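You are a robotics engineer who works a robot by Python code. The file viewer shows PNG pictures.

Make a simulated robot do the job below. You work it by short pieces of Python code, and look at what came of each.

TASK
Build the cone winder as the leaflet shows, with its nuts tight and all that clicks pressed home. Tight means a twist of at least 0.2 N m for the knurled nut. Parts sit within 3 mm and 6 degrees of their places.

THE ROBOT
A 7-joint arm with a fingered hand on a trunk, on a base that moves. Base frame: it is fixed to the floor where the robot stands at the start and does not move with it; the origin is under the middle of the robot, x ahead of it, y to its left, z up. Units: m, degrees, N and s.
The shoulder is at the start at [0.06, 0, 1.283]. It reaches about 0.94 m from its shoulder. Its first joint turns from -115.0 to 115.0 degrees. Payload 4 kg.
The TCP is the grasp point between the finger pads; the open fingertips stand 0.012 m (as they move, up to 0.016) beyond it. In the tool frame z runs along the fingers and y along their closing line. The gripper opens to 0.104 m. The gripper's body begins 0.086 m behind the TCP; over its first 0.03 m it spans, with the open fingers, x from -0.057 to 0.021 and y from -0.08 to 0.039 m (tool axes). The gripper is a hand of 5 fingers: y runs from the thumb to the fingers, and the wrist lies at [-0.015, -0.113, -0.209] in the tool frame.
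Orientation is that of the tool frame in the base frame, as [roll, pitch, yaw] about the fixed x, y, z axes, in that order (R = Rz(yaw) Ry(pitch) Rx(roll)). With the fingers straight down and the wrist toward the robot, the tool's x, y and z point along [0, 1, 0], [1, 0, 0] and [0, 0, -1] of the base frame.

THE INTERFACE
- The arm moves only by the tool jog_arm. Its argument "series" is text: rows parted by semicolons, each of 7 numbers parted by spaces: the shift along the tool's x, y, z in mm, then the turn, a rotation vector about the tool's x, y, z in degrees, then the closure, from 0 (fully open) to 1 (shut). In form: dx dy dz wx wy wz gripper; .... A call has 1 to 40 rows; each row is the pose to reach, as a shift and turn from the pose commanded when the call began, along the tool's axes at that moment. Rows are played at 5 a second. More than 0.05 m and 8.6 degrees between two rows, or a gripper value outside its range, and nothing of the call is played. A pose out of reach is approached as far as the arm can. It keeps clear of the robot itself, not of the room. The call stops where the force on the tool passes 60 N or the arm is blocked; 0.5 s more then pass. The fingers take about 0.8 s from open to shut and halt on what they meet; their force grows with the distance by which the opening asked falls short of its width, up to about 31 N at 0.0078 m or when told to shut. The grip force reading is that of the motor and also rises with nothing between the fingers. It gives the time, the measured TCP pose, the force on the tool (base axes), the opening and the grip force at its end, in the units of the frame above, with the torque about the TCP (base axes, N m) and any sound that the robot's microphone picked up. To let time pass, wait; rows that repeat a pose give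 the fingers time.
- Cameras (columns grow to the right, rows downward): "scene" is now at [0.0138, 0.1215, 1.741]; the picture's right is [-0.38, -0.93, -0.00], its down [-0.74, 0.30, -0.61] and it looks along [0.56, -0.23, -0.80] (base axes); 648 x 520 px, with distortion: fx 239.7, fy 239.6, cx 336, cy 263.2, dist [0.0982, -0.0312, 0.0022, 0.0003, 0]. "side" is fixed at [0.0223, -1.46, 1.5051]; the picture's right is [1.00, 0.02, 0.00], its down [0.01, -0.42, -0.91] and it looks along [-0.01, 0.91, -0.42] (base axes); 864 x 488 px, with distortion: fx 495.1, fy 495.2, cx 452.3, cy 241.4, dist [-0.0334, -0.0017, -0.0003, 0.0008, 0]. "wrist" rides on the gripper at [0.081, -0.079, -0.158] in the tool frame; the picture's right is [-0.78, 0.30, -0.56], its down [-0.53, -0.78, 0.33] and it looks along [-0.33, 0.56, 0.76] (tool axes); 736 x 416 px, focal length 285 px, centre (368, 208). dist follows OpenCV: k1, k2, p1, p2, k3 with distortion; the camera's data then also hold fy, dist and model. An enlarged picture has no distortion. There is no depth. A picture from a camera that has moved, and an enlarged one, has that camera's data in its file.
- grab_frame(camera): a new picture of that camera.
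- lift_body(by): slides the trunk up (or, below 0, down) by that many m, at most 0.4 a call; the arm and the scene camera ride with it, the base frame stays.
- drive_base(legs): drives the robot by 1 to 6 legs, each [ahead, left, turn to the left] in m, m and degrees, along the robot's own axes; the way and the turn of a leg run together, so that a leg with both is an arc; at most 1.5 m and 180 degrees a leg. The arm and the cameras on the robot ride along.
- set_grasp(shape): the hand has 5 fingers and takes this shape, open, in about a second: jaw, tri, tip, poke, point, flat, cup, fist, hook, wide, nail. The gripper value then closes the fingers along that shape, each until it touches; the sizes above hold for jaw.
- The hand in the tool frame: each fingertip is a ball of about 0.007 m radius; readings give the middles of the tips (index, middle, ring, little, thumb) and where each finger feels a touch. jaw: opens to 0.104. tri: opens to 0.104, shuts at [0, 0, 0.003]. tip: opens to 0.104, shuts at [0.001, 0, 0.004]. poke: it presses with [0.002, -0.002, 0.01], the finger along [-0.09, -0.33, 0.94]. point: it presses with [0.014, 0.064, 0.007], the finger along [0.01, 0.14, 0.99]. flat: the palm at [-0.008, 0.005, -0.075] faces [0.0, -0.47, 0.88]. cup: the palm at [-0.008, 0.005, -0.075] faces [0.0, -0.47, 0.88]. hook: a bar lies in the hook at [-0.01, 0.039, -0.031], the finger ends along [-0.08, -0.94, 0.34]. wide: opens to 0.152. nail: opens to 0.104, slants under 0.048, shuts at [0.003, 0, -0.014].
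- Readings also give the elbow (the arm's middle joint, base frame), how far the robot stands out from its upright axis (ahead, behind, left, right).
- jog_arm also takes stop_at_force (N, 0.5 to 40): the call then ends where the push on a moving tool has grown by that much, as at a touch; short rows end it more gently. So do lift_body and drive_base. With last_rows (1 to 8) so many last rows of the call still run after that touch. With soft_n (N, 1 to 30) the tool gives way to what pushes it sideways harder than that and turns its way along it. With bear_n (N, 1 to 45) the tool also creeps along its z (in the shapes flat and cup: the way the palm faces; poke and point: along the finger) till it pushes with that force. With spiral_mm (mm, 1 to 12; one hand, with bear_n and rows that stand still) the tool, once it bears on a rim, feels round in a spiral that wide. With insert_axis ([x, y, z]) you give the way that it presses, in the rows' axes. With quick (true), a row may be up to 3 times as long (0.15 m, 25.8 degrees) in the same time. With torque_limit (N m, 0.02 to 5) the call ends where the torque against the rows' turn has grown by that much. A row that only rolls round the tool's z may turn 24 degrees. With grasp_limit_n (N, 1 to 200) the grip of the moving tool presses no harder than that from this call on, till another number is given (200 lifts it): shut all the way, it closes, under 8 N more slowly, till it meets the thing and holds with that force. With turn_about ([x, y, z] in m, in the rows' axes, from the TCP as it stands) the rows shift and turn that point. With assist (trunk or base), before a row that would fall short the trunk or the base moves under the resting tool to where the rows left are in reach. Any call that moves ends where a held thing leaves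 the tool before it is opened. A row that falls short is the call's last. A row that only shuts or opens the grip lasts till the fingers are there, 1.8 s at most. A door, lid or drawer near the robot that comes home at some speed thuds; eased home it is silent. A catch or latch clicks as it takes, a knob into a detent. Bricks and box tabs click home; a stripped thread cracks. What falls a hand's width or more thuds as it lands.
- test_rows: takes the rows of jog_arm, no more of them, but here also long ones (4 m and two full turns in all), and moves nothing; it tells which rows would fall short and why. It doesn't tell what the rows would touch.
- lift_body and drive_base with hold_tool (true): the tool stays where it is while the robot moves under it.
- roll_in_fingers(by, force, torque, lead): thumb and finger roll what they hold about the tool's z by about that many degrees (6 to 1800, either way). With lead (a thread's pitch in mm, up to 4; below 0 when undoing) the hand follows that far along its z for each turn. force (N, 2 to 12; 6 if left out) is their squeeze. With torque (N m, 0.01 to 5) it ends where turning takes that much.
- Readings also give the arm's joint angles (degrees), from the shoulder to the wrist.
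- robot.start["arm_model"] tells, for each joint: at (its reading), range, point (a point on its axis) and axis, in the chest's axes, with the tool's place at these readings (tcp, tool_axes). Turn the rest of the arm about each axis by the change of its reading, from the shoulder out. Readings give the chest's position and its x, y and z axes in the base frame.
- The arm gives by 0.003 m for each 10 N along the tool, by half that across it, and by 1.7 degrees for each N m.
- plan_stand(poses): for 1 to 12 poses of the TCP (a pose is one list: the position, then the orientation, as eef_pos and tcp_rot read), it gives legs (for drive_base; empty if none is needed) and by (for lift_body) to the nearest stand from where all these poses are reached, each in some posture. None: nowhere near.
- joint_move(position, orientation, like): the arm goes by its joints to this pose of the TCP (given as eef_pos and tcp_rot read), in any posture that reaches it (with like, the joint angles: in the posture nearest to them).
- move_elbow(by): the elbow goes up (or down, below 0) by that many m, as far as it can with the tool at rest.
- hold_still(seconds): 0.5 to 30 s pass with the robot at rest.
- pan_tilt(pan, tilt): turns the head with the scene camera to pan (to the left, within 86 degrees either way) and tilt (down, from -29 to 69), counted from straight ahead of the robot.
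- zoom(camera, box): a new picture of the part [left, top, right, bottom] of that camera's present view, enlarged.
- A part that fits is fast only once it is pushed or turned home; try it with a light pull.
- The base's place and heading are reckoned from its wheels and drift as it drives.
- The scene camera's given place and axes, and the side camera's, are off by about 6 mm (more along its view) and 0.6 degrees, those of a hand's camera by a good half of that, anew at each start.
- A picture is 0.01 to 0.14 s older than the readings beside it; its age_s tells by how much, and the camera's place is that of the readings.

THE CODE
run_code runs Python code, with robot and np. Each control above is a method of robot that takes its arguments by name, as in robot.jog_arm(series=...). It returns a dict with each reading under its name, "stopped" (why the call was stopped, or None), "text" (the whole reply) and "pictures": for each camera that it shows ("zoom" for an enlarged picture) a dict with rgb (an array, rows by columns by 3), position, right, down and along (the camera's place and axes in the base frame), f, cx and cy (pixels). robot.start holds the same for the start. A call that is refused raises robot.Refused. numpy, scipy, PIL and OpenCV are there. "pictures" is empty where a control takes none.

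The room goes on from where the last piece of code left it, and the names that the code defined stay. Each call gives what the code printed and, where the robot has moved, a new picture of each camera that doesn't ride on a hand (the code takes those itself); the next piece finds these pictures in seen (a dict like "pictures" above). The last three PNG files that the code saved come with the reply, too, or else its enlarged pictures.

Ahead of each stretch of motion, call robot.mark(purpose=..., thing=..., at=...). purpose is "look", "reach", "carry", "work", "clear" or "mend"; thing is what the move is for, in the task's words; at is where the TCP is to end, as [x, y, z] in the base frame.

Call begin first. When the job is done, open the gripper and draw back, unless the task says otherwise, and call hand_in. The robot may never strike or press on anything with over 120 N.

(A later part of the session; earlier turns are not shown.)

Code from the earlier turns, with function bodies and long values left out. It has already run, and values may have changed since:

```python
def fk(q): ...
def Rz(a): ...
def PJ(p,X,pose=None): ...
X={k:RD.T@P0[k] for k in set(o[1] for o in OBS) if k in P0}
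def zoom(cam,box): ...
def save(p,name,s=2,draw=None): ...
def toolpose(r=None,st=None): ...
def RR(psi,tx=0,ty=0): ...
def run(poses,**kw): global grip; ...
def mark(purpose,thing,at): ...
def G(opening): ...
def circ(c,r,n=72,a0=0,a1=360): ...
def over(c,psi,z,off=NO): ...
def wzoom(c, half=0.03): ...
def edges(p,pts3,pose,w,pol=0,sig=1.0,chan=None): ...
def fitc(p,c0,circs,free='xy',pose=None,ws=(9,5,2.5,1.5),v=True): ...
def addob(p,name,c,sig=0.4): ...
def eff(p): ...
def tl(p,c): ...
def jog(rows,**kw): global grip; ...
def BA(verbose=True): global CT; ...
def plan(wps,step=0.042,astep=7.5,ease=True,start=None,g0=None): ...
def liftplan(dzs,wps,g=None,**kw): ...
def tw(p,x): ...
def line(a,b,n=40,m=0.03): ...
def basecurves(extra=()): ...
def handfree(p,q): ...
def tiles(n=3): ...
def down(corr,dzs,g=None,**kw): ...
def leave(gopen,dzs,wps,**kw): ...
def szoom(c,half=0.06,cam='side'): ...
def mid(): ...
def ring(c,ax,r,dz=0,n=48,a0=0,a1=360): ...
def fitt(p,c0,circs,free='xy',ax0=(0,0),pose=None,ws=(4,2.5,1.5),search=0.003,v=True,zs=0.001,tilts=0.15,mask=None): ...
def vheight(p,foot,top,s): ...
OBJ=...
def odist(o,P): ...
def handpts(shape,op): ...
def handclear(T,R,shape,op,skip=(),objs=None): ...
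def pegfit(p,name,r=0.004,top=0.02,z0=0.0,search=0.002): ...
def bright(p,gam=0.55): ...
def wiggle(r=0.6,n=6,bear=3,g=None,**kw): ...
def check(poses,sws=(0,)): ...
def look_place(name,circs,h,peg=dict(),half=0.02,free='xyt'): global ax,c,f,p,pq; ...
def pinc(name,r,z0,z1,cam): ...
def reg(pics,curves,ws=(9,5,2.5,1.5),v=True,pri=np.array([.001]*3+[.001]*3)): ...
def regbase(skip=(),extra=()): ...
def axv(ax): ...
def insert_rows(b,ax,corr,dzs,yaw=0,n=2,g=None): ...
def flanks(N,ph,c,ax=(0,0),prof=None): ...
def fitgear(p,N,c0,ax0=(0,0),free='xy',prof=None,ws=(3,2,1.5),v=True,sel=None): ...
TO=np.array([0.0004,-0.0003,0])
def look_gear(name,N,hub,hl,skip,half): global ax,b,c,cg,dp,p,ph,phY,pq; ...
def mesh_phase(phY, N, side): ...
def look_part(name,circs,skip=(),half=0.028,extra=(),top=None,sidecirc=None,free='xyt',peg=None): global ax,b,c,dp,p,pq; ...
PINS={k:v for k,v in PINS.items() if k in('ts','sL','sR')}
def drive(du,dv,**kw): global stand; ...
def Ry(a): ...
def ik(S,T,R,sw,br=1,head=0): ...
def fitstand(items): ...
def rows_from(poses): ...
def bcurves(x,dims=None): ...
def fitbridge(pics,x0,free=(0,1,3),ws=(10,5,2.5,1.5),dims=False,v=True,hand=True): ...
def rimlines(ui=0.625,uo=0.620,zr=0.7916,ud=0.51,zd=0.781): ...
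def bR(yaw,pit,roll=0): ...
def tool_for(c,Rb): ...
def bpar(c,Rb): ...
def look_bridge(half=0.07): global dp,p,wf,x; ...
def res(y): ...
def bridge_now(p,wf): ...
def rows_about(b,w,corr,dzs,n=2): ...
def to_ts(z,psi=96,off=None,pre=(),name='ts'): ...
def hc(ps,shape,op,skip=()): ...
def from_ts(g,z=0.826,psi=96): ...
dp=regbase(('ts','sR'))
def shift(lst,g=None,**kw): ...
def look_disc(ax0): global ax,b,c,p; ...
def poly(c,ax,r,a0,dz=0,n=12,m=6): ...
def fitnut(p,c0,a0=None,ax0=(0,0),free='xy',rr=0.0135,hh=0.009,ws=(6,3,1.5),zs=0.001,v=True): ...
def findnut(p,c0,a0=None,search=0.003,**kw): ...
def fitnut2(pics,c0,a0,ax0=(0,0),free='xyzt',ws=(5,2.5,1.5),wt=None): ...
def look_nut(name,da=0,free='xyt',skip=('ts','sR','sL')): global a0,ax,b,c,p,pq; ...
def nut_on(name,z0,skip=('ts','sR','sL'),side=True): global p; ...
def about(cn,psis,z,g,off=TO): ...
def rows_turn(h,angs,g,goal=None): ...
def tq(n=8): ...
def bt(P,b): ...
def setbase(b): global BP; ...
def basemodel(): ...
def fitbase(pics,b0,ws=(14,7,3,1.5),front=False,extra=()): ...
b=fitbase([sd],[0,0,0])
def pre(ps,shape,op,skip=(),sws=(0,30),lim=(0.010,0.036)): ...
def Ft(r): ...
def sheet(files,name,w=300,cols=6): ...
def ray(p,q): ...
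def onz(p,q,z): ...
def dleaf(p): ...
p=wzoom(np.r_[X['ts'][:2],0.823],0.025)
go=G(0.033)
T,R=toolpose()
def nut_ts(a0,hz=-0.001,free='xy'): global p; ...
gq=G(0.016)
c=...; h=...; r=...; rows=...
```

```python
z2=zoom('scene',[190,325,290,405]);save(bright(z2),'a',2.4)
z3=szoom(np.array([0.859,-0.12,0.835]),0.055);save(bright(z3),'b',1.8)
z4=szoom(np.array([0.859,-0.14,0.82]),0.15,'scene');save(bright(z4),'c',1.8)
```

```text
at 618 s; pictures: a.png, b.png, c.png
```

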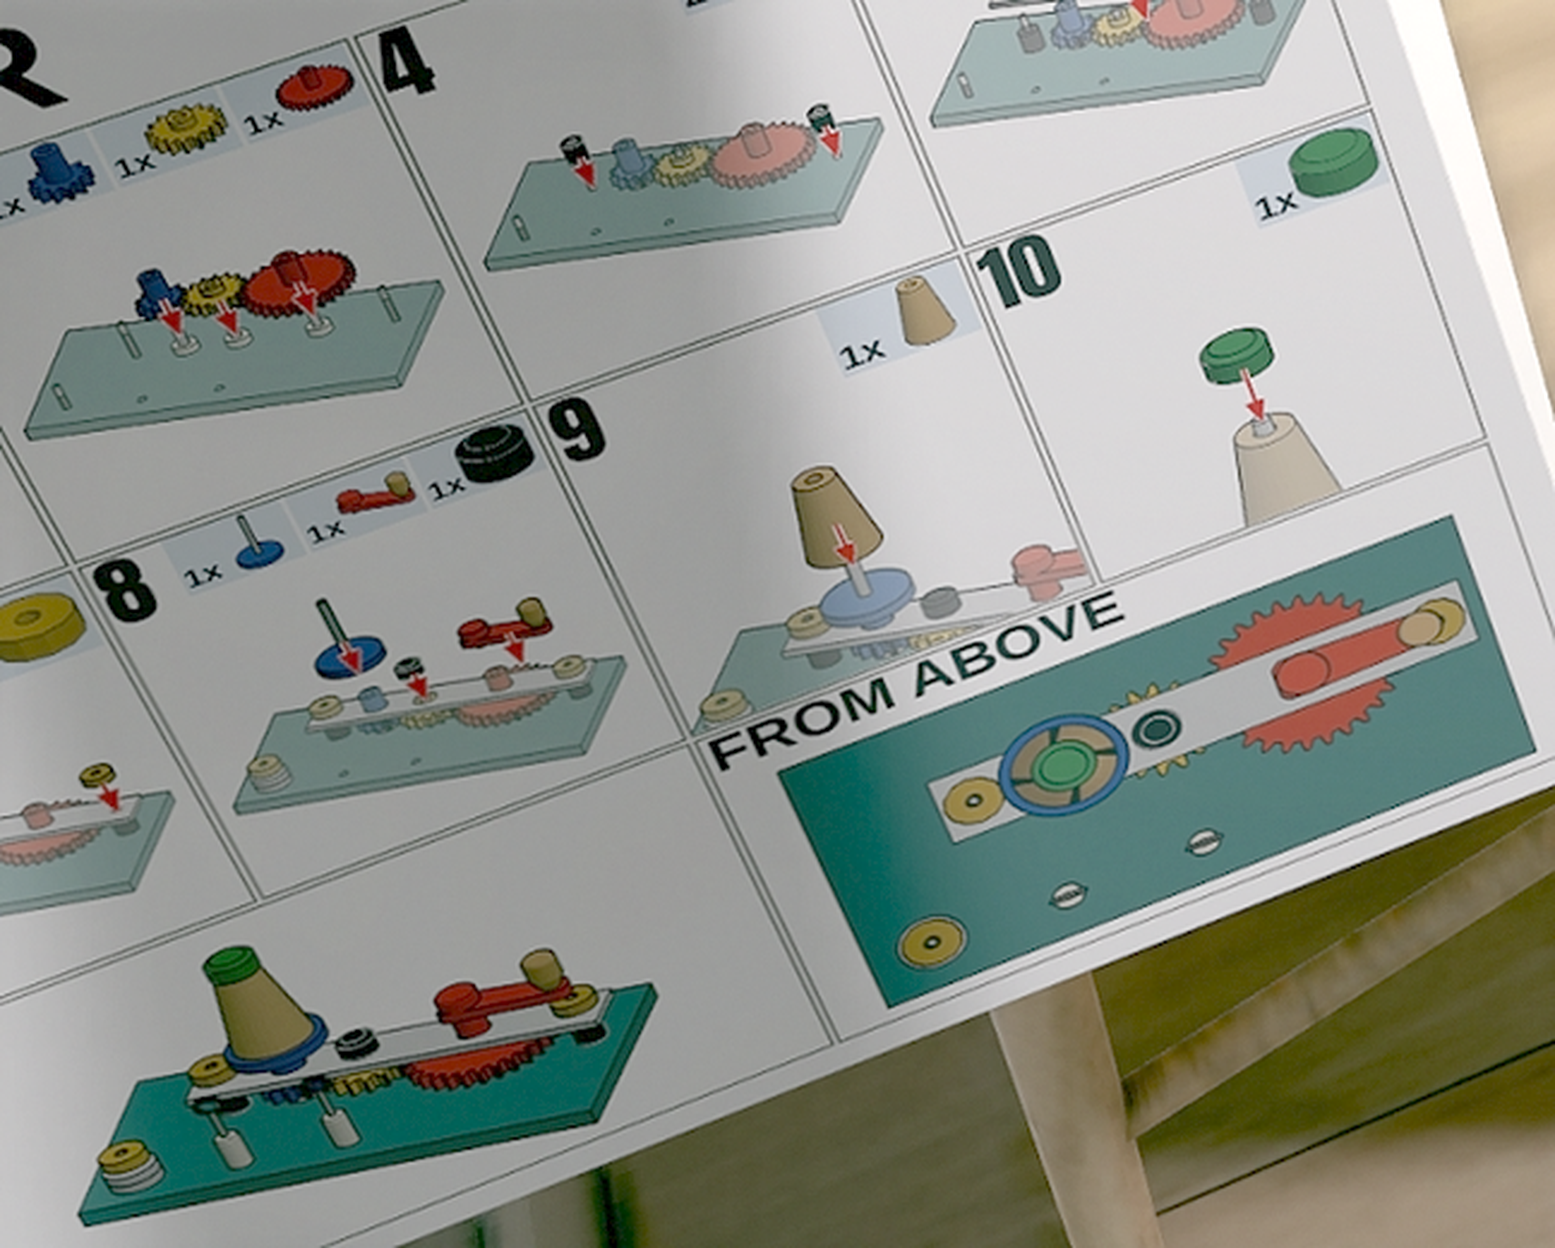

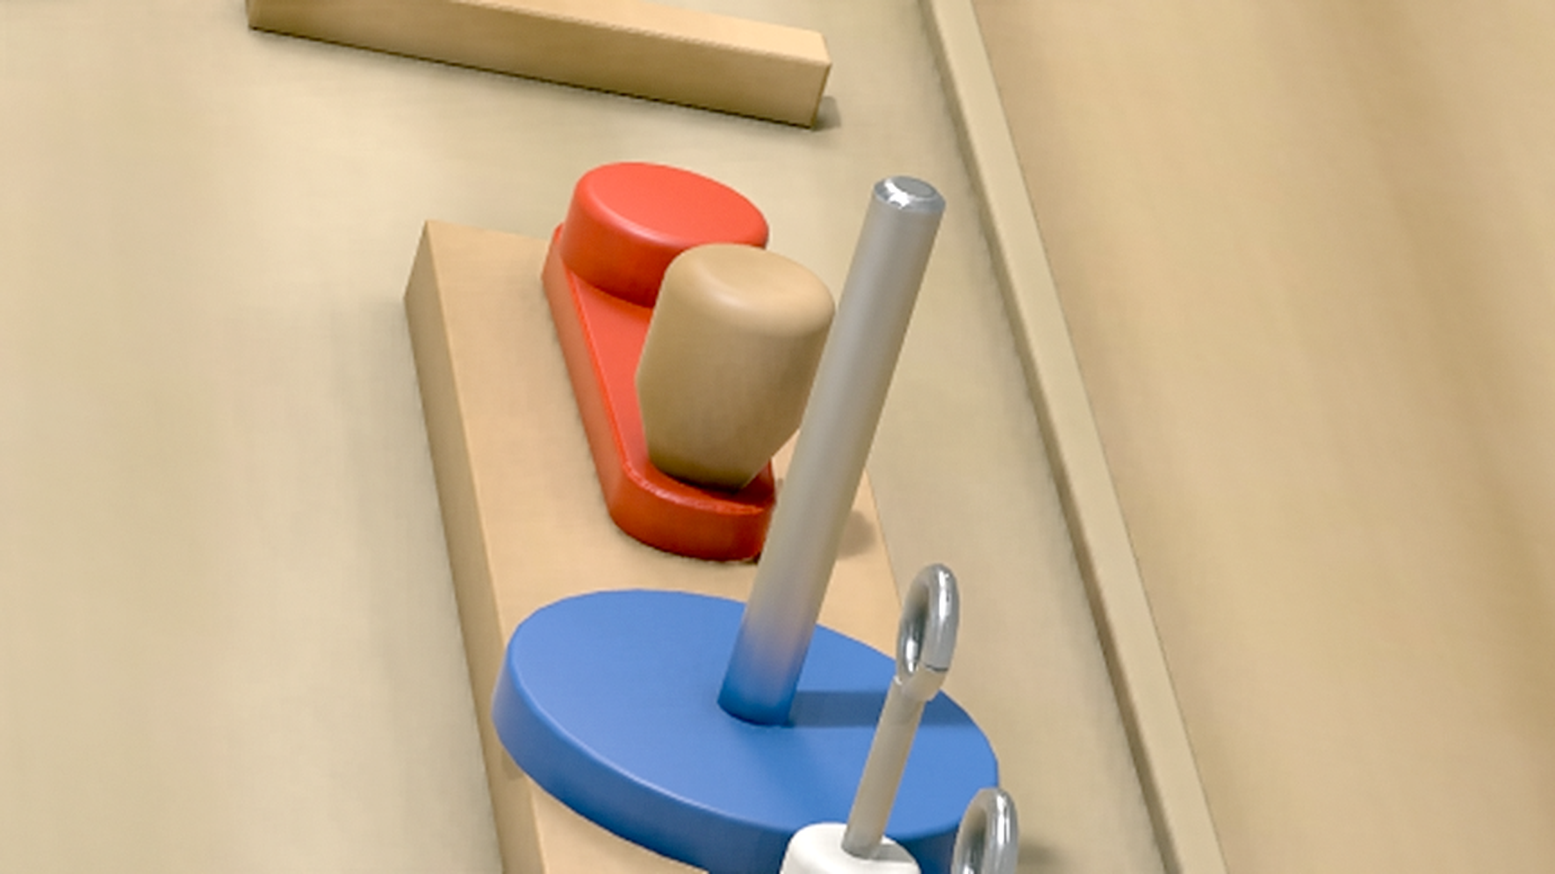

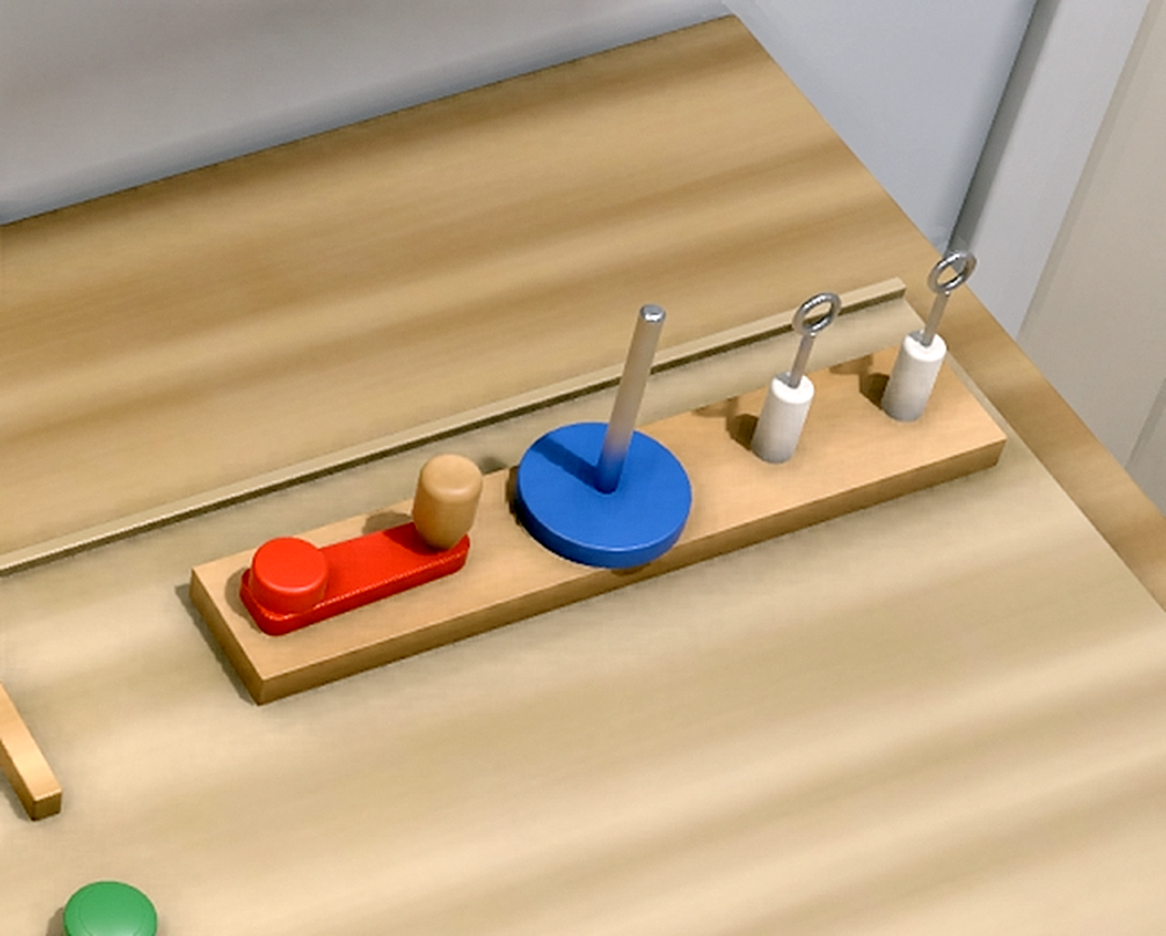

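```python
print(PINS)
cb=np.array([0.833,0.2885,0.7876])
pq=szoom(cb+[0,0,0.008],0.016)
save(bright(pq),'a',1.5,[(PJ(pq,circ(cb+[0,0,dz],r_,40)),col) for dz,r_,col in((0,0.0115,(0,255,0)),(0.013,0.0115,(255,0,0)))])
cg=np.array([0.7705,0.072,0.7876])
pq=szoom(cg+[0,0,0.008],0.016)
save(bright(pq),'b',1.5,[(PJ(pq,circ(cg+[0,0,dz],r_,40)),col) for dz,r_,col in((0,0.0145,(0,255,0)),(0.012,0.0145,(255,0,0)))])
```

```text
{'ts': (0.003, 0.001, 0.027), 'sL': (0.003, 0.029, 0.041), 'sR': (0.003, 0.029, 0.041)}
at 618 s; pictures: a.png, b.png
```

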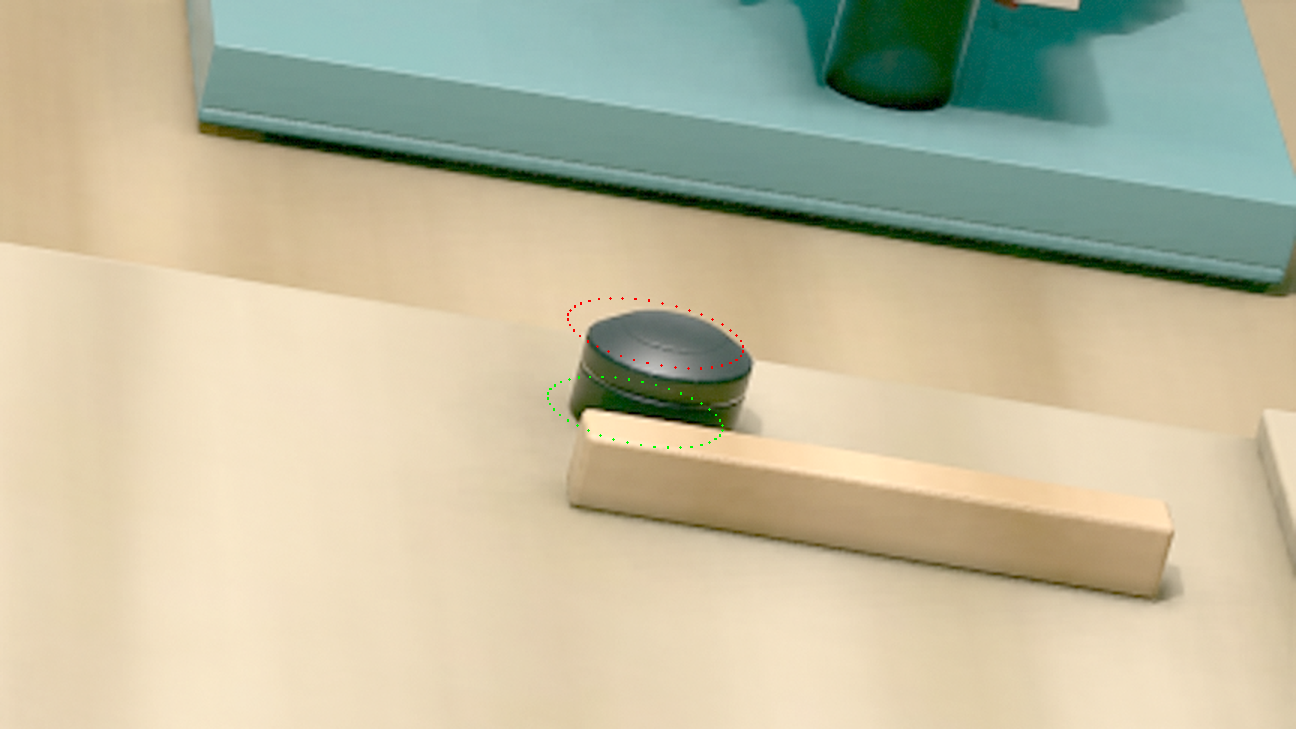

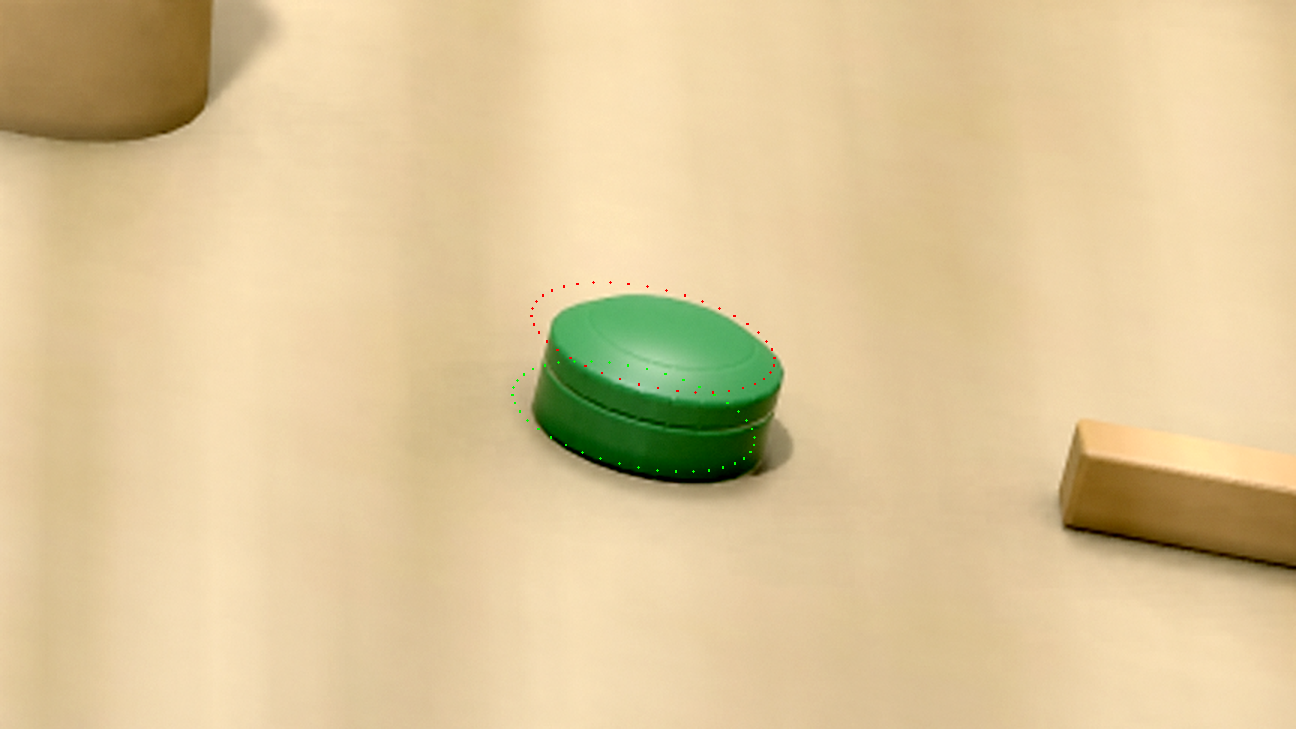

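```python
pq=szoom(cg+[0,0,0.008],0.016)
cg,_=fitt(pq,cg+[0.001,-0.003,0],[(0.014,0.0003,'near'),(0.014,0.001,0.010,'side+'),(0.014,0.001,0.010,'side-')],'xyr',search=0.003)
save(bright(pq),'b',2,pq['draw']+[(PJ(pq,circ(cg+[0,0,dz],r_,40)),col) for dz,r_,col in((0.007,0.014,(255,255,0)),(0.011,0.014,(255,0,0)),(0.013,0.010,(0,0,255)))])
pq=szoom(cb+[0,0,0.008],0.016)
cb,_=fitt(pq,cb+[0.0005,-0.004,0],[(0.011,0.007,'near'),(0.011,0.001,0.010,'side+'),(0.011,0.001,0.010,'side-')],'xyr',search=0.003)
save(bright(pq),'a',2,pq['draw']+[(PJ(pq,circ(cb+[0,0,dz],r_,40)),col) for dz,r_,col in((0.011,0.011,(255,0,0)),(0.013,0.007,(0,0,255)))])
```

```text
fit [0.7717 0.068  0.7876] tilt [0. 0.] r [0.0136 0.0139 0.0137] n 56 inl 56 moved [ 0.23 -1.01  0.  ]
fit [0.8352 0.2874 0.7876] tilt [0. 0.] r [0.0111 0.0107 0.0108] n 53 inl 46 moved [1.65 2.93 0.  ]
at 618 s; pictures: b.png, a.png
```

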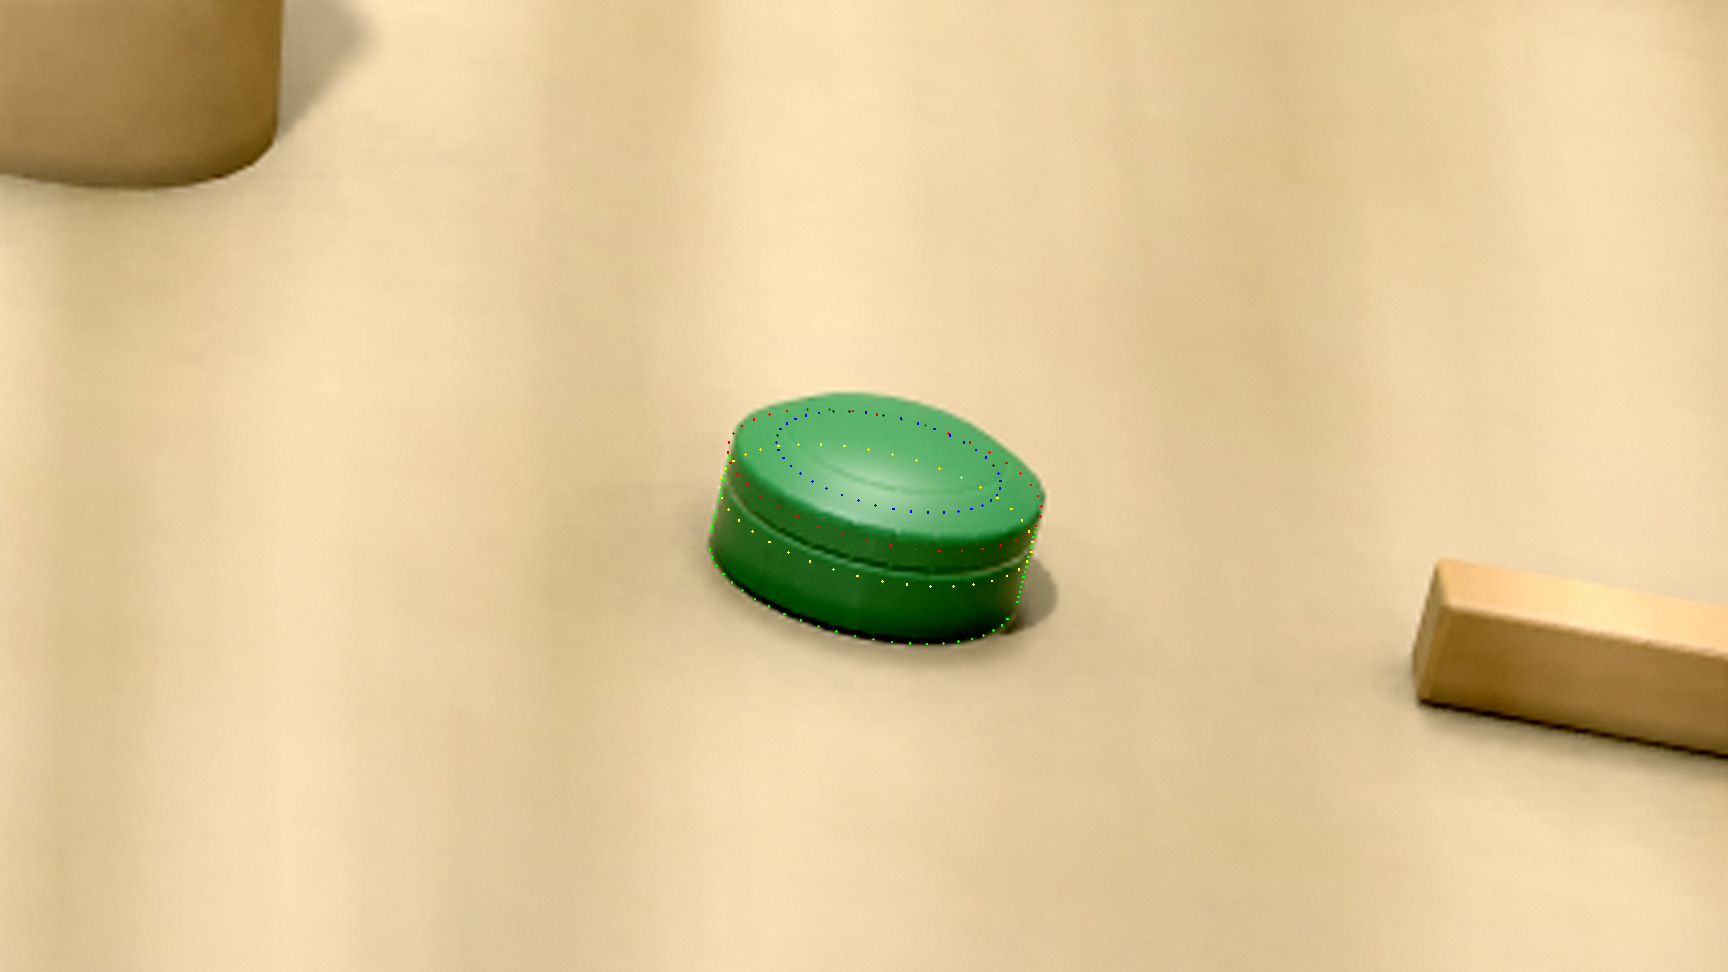

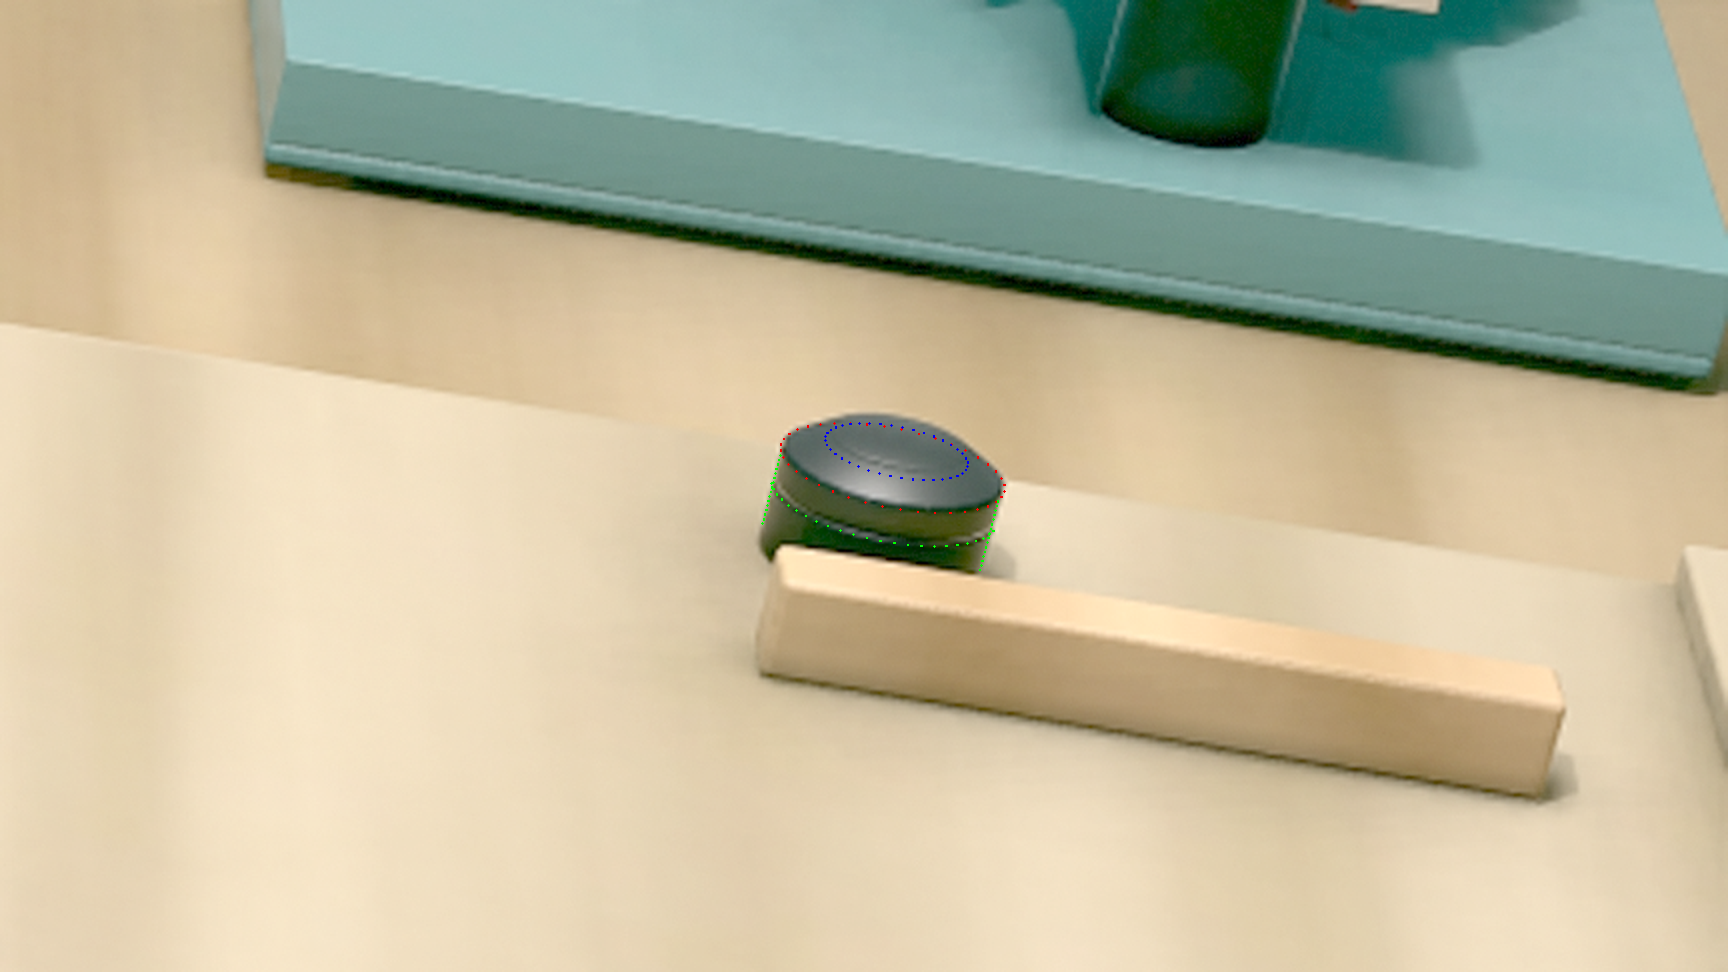

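```python
OBJ['nutT']=('cyl',X['ts'][0],X['ts'][1],0.013,0.8237)
cb=np.array([0.8342,0.2850,0.7876]);OBJ['black']=('cyl',cb[0],cb[1],0.011,0.803);OBJ['green']=('cyl',cg[0],cg[1],0.014,0.8035)
go=G(0.033);t_=X['ts']
print(handclear(np.array(over(cb,25,0.801,TO)[:3]),RR(25),'tip',0.033,skip=('black',)))
ps=leave(go,[0.005,0.015],[(0.816,0.62,0.856,44,go),(0.830,0.46,0.862,38,go),(0.835,0.32,0.842,28,go),over(cb,25,0.824,TO)+(go,),over(cb,25,0.8185,TO)+(go,)])
pre(ps[2:],'tip',0.033,skip=('ts','nutT','discs'))
mark('reach','black cap',over(cb,25,0.801,TO));r=run(ps,grasp_limit_n=8)
CAPB=[(0.011,0.0003,'near'),(0.011,0.0083,'near'),(0.011,0.001,0.011,'side+'),(0.011,0.001,0.011,'side-')]
p=wzoom(cb+[0,0,0.008],0.025);c,ax=fitt(p,cb,CAPB,'xy',search=0.005);print(tl(p,c))
save(bright(p),'a',1.6,p['draw']+[(PJ(p,circ(c+[0,0,0.0123],0.011,40)),(255,0,0))])
```

```text
[(np.float64(7.6), 'bar1', 'thumb'), (np.float64(45.7), 'rim', 'index'), (np.float64(81.0), 'bridge', 'index')]
rows 12 Lmax 0.567 leaf 0.041 shelf 0.102 cam 0.050 hand (np.float64(10.0), 'black', 'thumb')
t623.0 stop=None TCP [0.8311 0.2861 0.8186] psi 24.4 tilt [-0.1  0.2] F [0.5 0.2 0.7] tq [0.01, 0.02, 0.0] open 0.0359 gf 0.0
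   q [27.5, 71.7, 26.8, 91.1, -14.7, -7.2, -33.8] elbow [0.58  0.126 1.327] chest z 1.2175 L 0.491 leaf 0.189 shelf 0.137 cam 0.138 tips [0.0002, 0.0241, 0.0035] [-0.0006, -0.025, 0.0027]
    {"joints allow a turn about the tool's z of": [50.0, -160.0]}
fit [0.8342 0.2885 0.7876] tilt [0. 0.] r [0.011 0.011 0.011 0.011] n 69 inl 54 moved [0.01 3.48 0.  ]
[0.0028 0.0043 0.031 ]
at 623 s; pictures: scene, side, a.png
```

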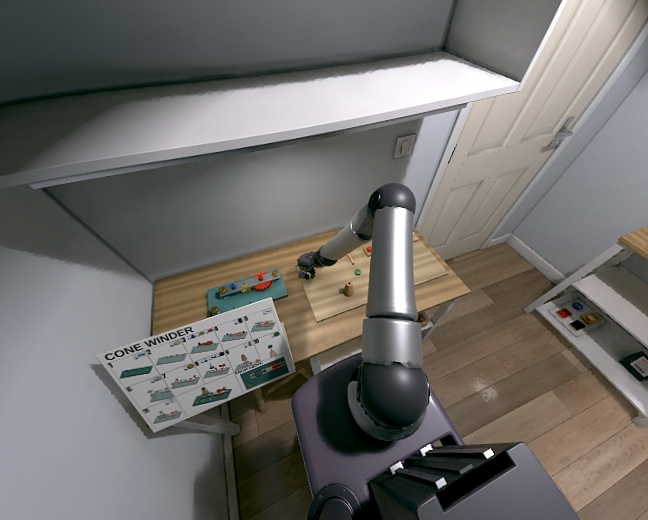

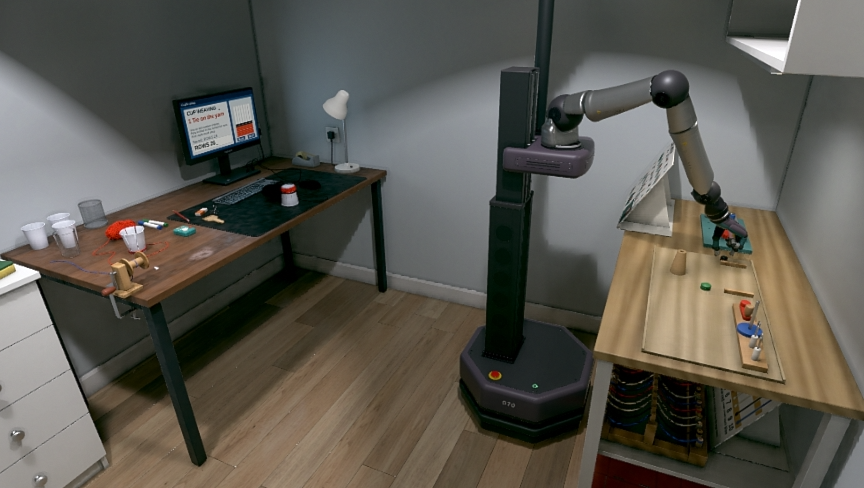

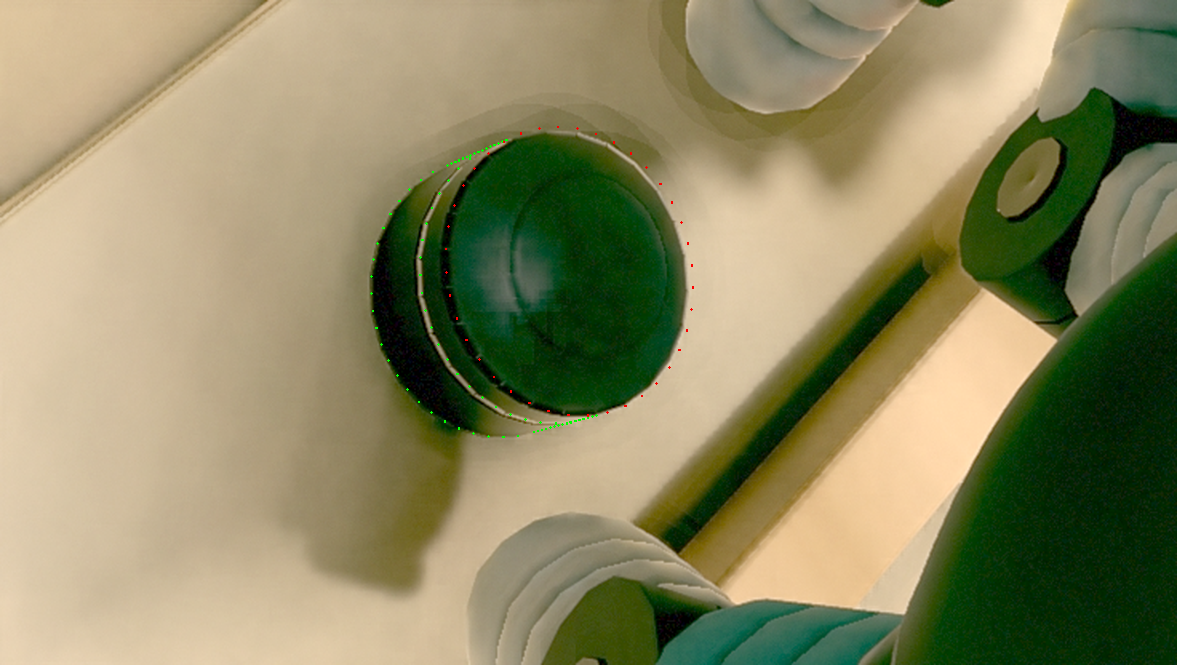

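```python
h=tl(p,c);dx,dy=(h[:2]-[0.0,-0.0005])*1e3
r=jog([[dx*0.8,dy*0.8,4,0,0,0,go],[dx,dy,10,0,0,0,go],[dx,dy,16,0,0,0,go],[dx,dy,18.2,0,0,0,go],[dx,dy,18.2,0,0,0,1]],grasp_limit_n=8)
CAPB=[(0.011,0.0003,'near'),(0.011,0.0080,'near'),(0.0106,0.0115),(0.011,0.001,0.011,'side+'),(0.011,0.001,0.011,'side-')]
p=wzoom(cb+[0,0,0.008],0.025);c,ax=fitt(p,c,CAPB,'xyt',search=0.003);held=tl(p,c);print(held)
save(bright(p),'a',1.6,p['draw'])
pq=szoom(c+[0,0,0.008],0.016);save(bright(pq),'b',1.5)
```

```text
t625.5 stop=None TCP [0.8355 0.2897 0.8011] psi 24.4 tilt [-0.1  0.2] F [0.6 0.  1.4] tq [0.0, -0.02, -0.01] open 0.0186 gf 7.9
   q [26.4, 74.6, 26.4, 88.7, -14.9, -7.9, -33.9] elbow [0.588 0.128 1.31 ] chest z 1.2175 L 0.502 leaf 0.190 shelf 0.138 cam 0.144 tips [0.0001, 0.0144, 0.0035] [-0.0008, -0.018, 0.0034]
    {'touch': [[0.0015, 0.0109, 0.0045], None, None, None, [0.0, -0.0124, 0.0033]], "joints allow a turn about the tool's z of": [50.0, -150.0]}
fit [0.8335 0.2881 0.7876] tilt [1.  0.2] r [0.011  0.011  0.0106 0.011  0.011 ] n 97 inl 73 moved [-0.68 -0.4   0.  ]
[ 0.0005 -0.0017  0.0123]
at 626 s; pictures: scene, side, a.png, b.png
```

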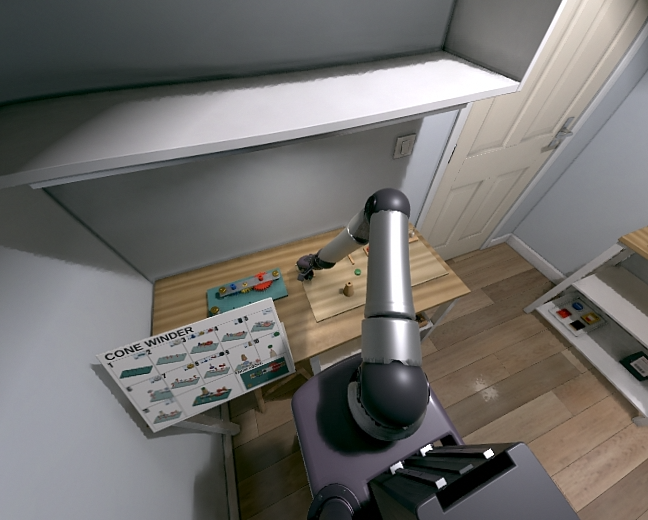

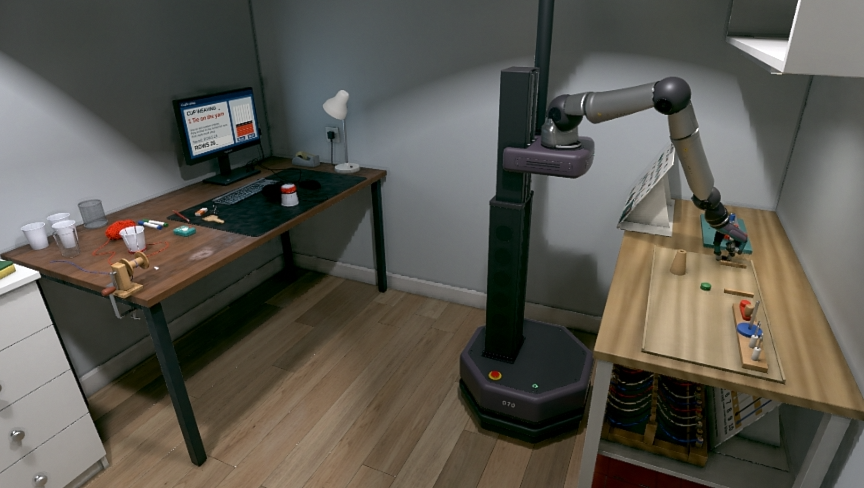

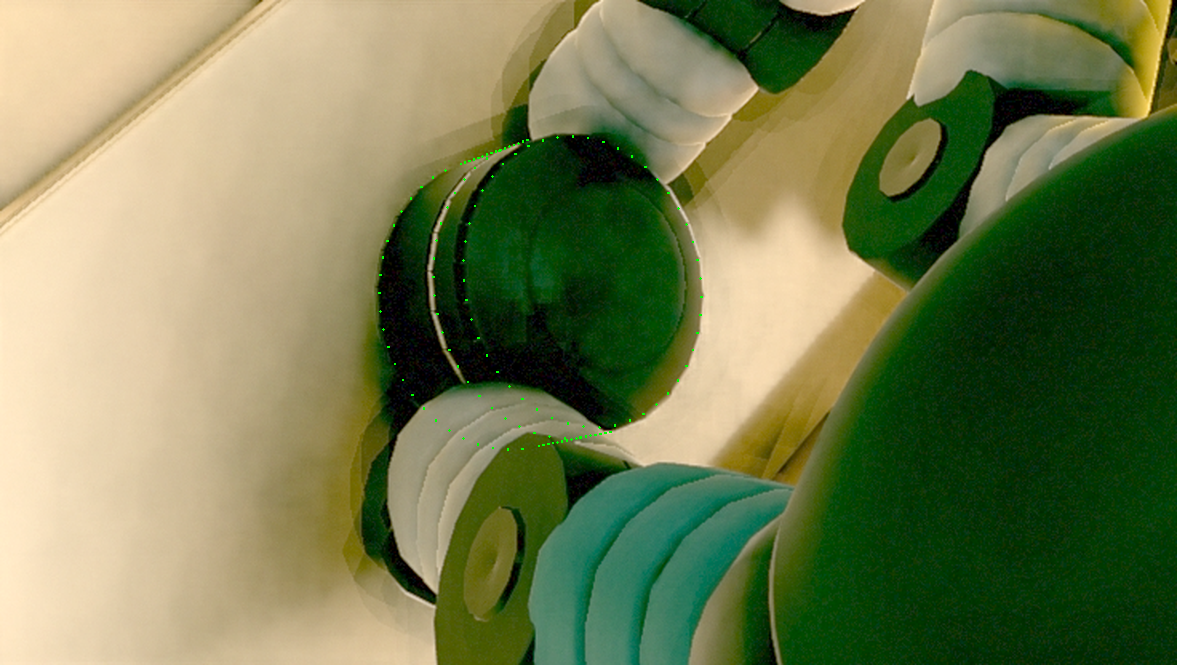

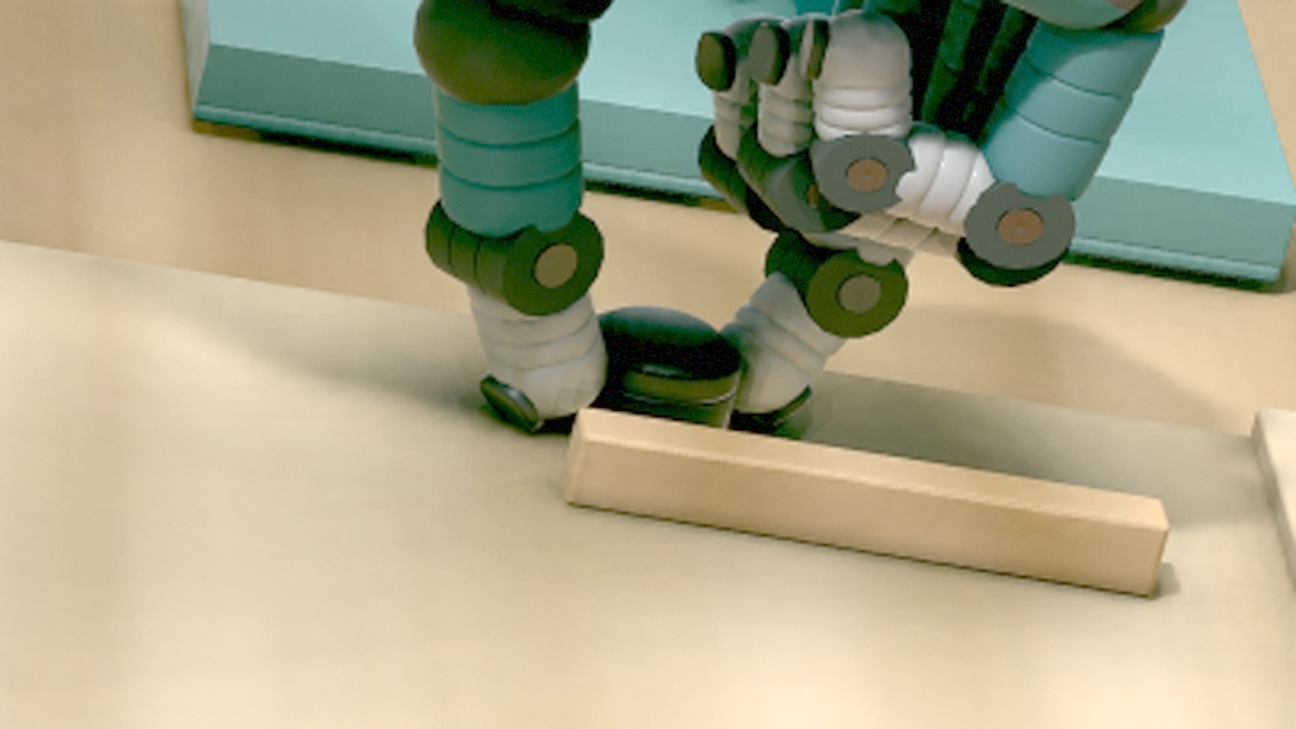

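```python
del OBJ['black']
print(X['aYT'],X['aY'])
t=over(X['aYT'],30,0.8495,held)
ps=liftplan([0.004,0.014],[(0.845,0.33,0.852,26,1),(0.868,0.44,0.866,29,1),(t[0],t[1]-0.02,0.862,30,1),(t[0],t[1]-0.001,0.854,30,1),(*t,1)])
pre(ps[2:],'tip',0.02,skip=('pY',))
mark('carry','black cap',over(X['aYT'],30,0.838,held));r=run(ps)
def look_cap(circs,top,r_=0.004,ln=0.007,half=0.028,free='xyt',reg_=True):
    global p,pq,c,ax,b,dp
    T,R=toolpose();dp=regbase(('ts','sR','sL')) if reg_ else None
    p=wzoom(T+R@(held+[0,0,0.0]),half)
    if dp is not None: p['dp']=dp
    c,ax=fitt(p,tw(p,held),circs,free);print('held',tl(p,c));b=c
    print('bottom err mm',(b-top)*1000)
    save(bright(p),'a',1.5,p['draw']+[(PJ(p,circ(top-[0,0,dz],r_,24)),(255,0,0)) for dz in (0.001,ln)])
    pq=szoom(b,0.018)
    save(bright(pq),'b',1.5,[(PJ(pq,ring(c,ax,circs[0][0],dz)),(0,255,0)) for dz in (0,0.0115)]+[(PJ(pq,circ(top-[0,0,dz],r_,24)),(255,0,0)) for dz in (0.001,ln)])
look_cap(CAPB,X['aYT'])
```

```text
[0.8756 0.5383 0.8332] [0.8756 0.5383 0.7948]
rows 8 Lmax 0.561 leaf 0.084 shelf 0.099 cam 0.095 hand (np.float64(12.4), 'hubR', 'index')
t628.9 stop=None TCP [0.8753 0.5383 0.8481] psi 30.3 tilt [ 0.2 -0.3] F [ 0.2 -0.  -0.3] tq [0.02, -0.01, 0.02] open 0.0178 gf 7.7
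   q [-14.9, 69.7, 9.2, 74.5, 3.7, -0.1, -18.5] elbow [0.602 0.366 1.338] chest z 1.2161 L 0.558 leaf 0.084 shelf 0.110 cam 0.113 tips [0.0001, 0.0144, 0.0035] [0.001, -0.0175, 0.0028]
    {'touch': [[0.0005, 0.0104, 0.0046], None, None, None, [0.0008, -0.0115, 0.0035]], "joints allow a turn about the tool's z of": [110.0, -80.0]}
reg dp [0.86 0.02 1.22] [ 0.007  0.023 -0.01 ] n 116 inl 107 med 0.25
fit [0.8746 0.5371 0.8345] tilt [-0.1  1. ] r [0.011  0.011  0.0106 0.011  0.011 ] n 96 inl 74 moved [0.04 0.27 0.  ]
held [ 0.0007 -0.0015  0.0123]
bottom err mm [-0.9874 -1.2444  1.3727]
at 629 s; pictures: scene, side, a.png, b.png
```

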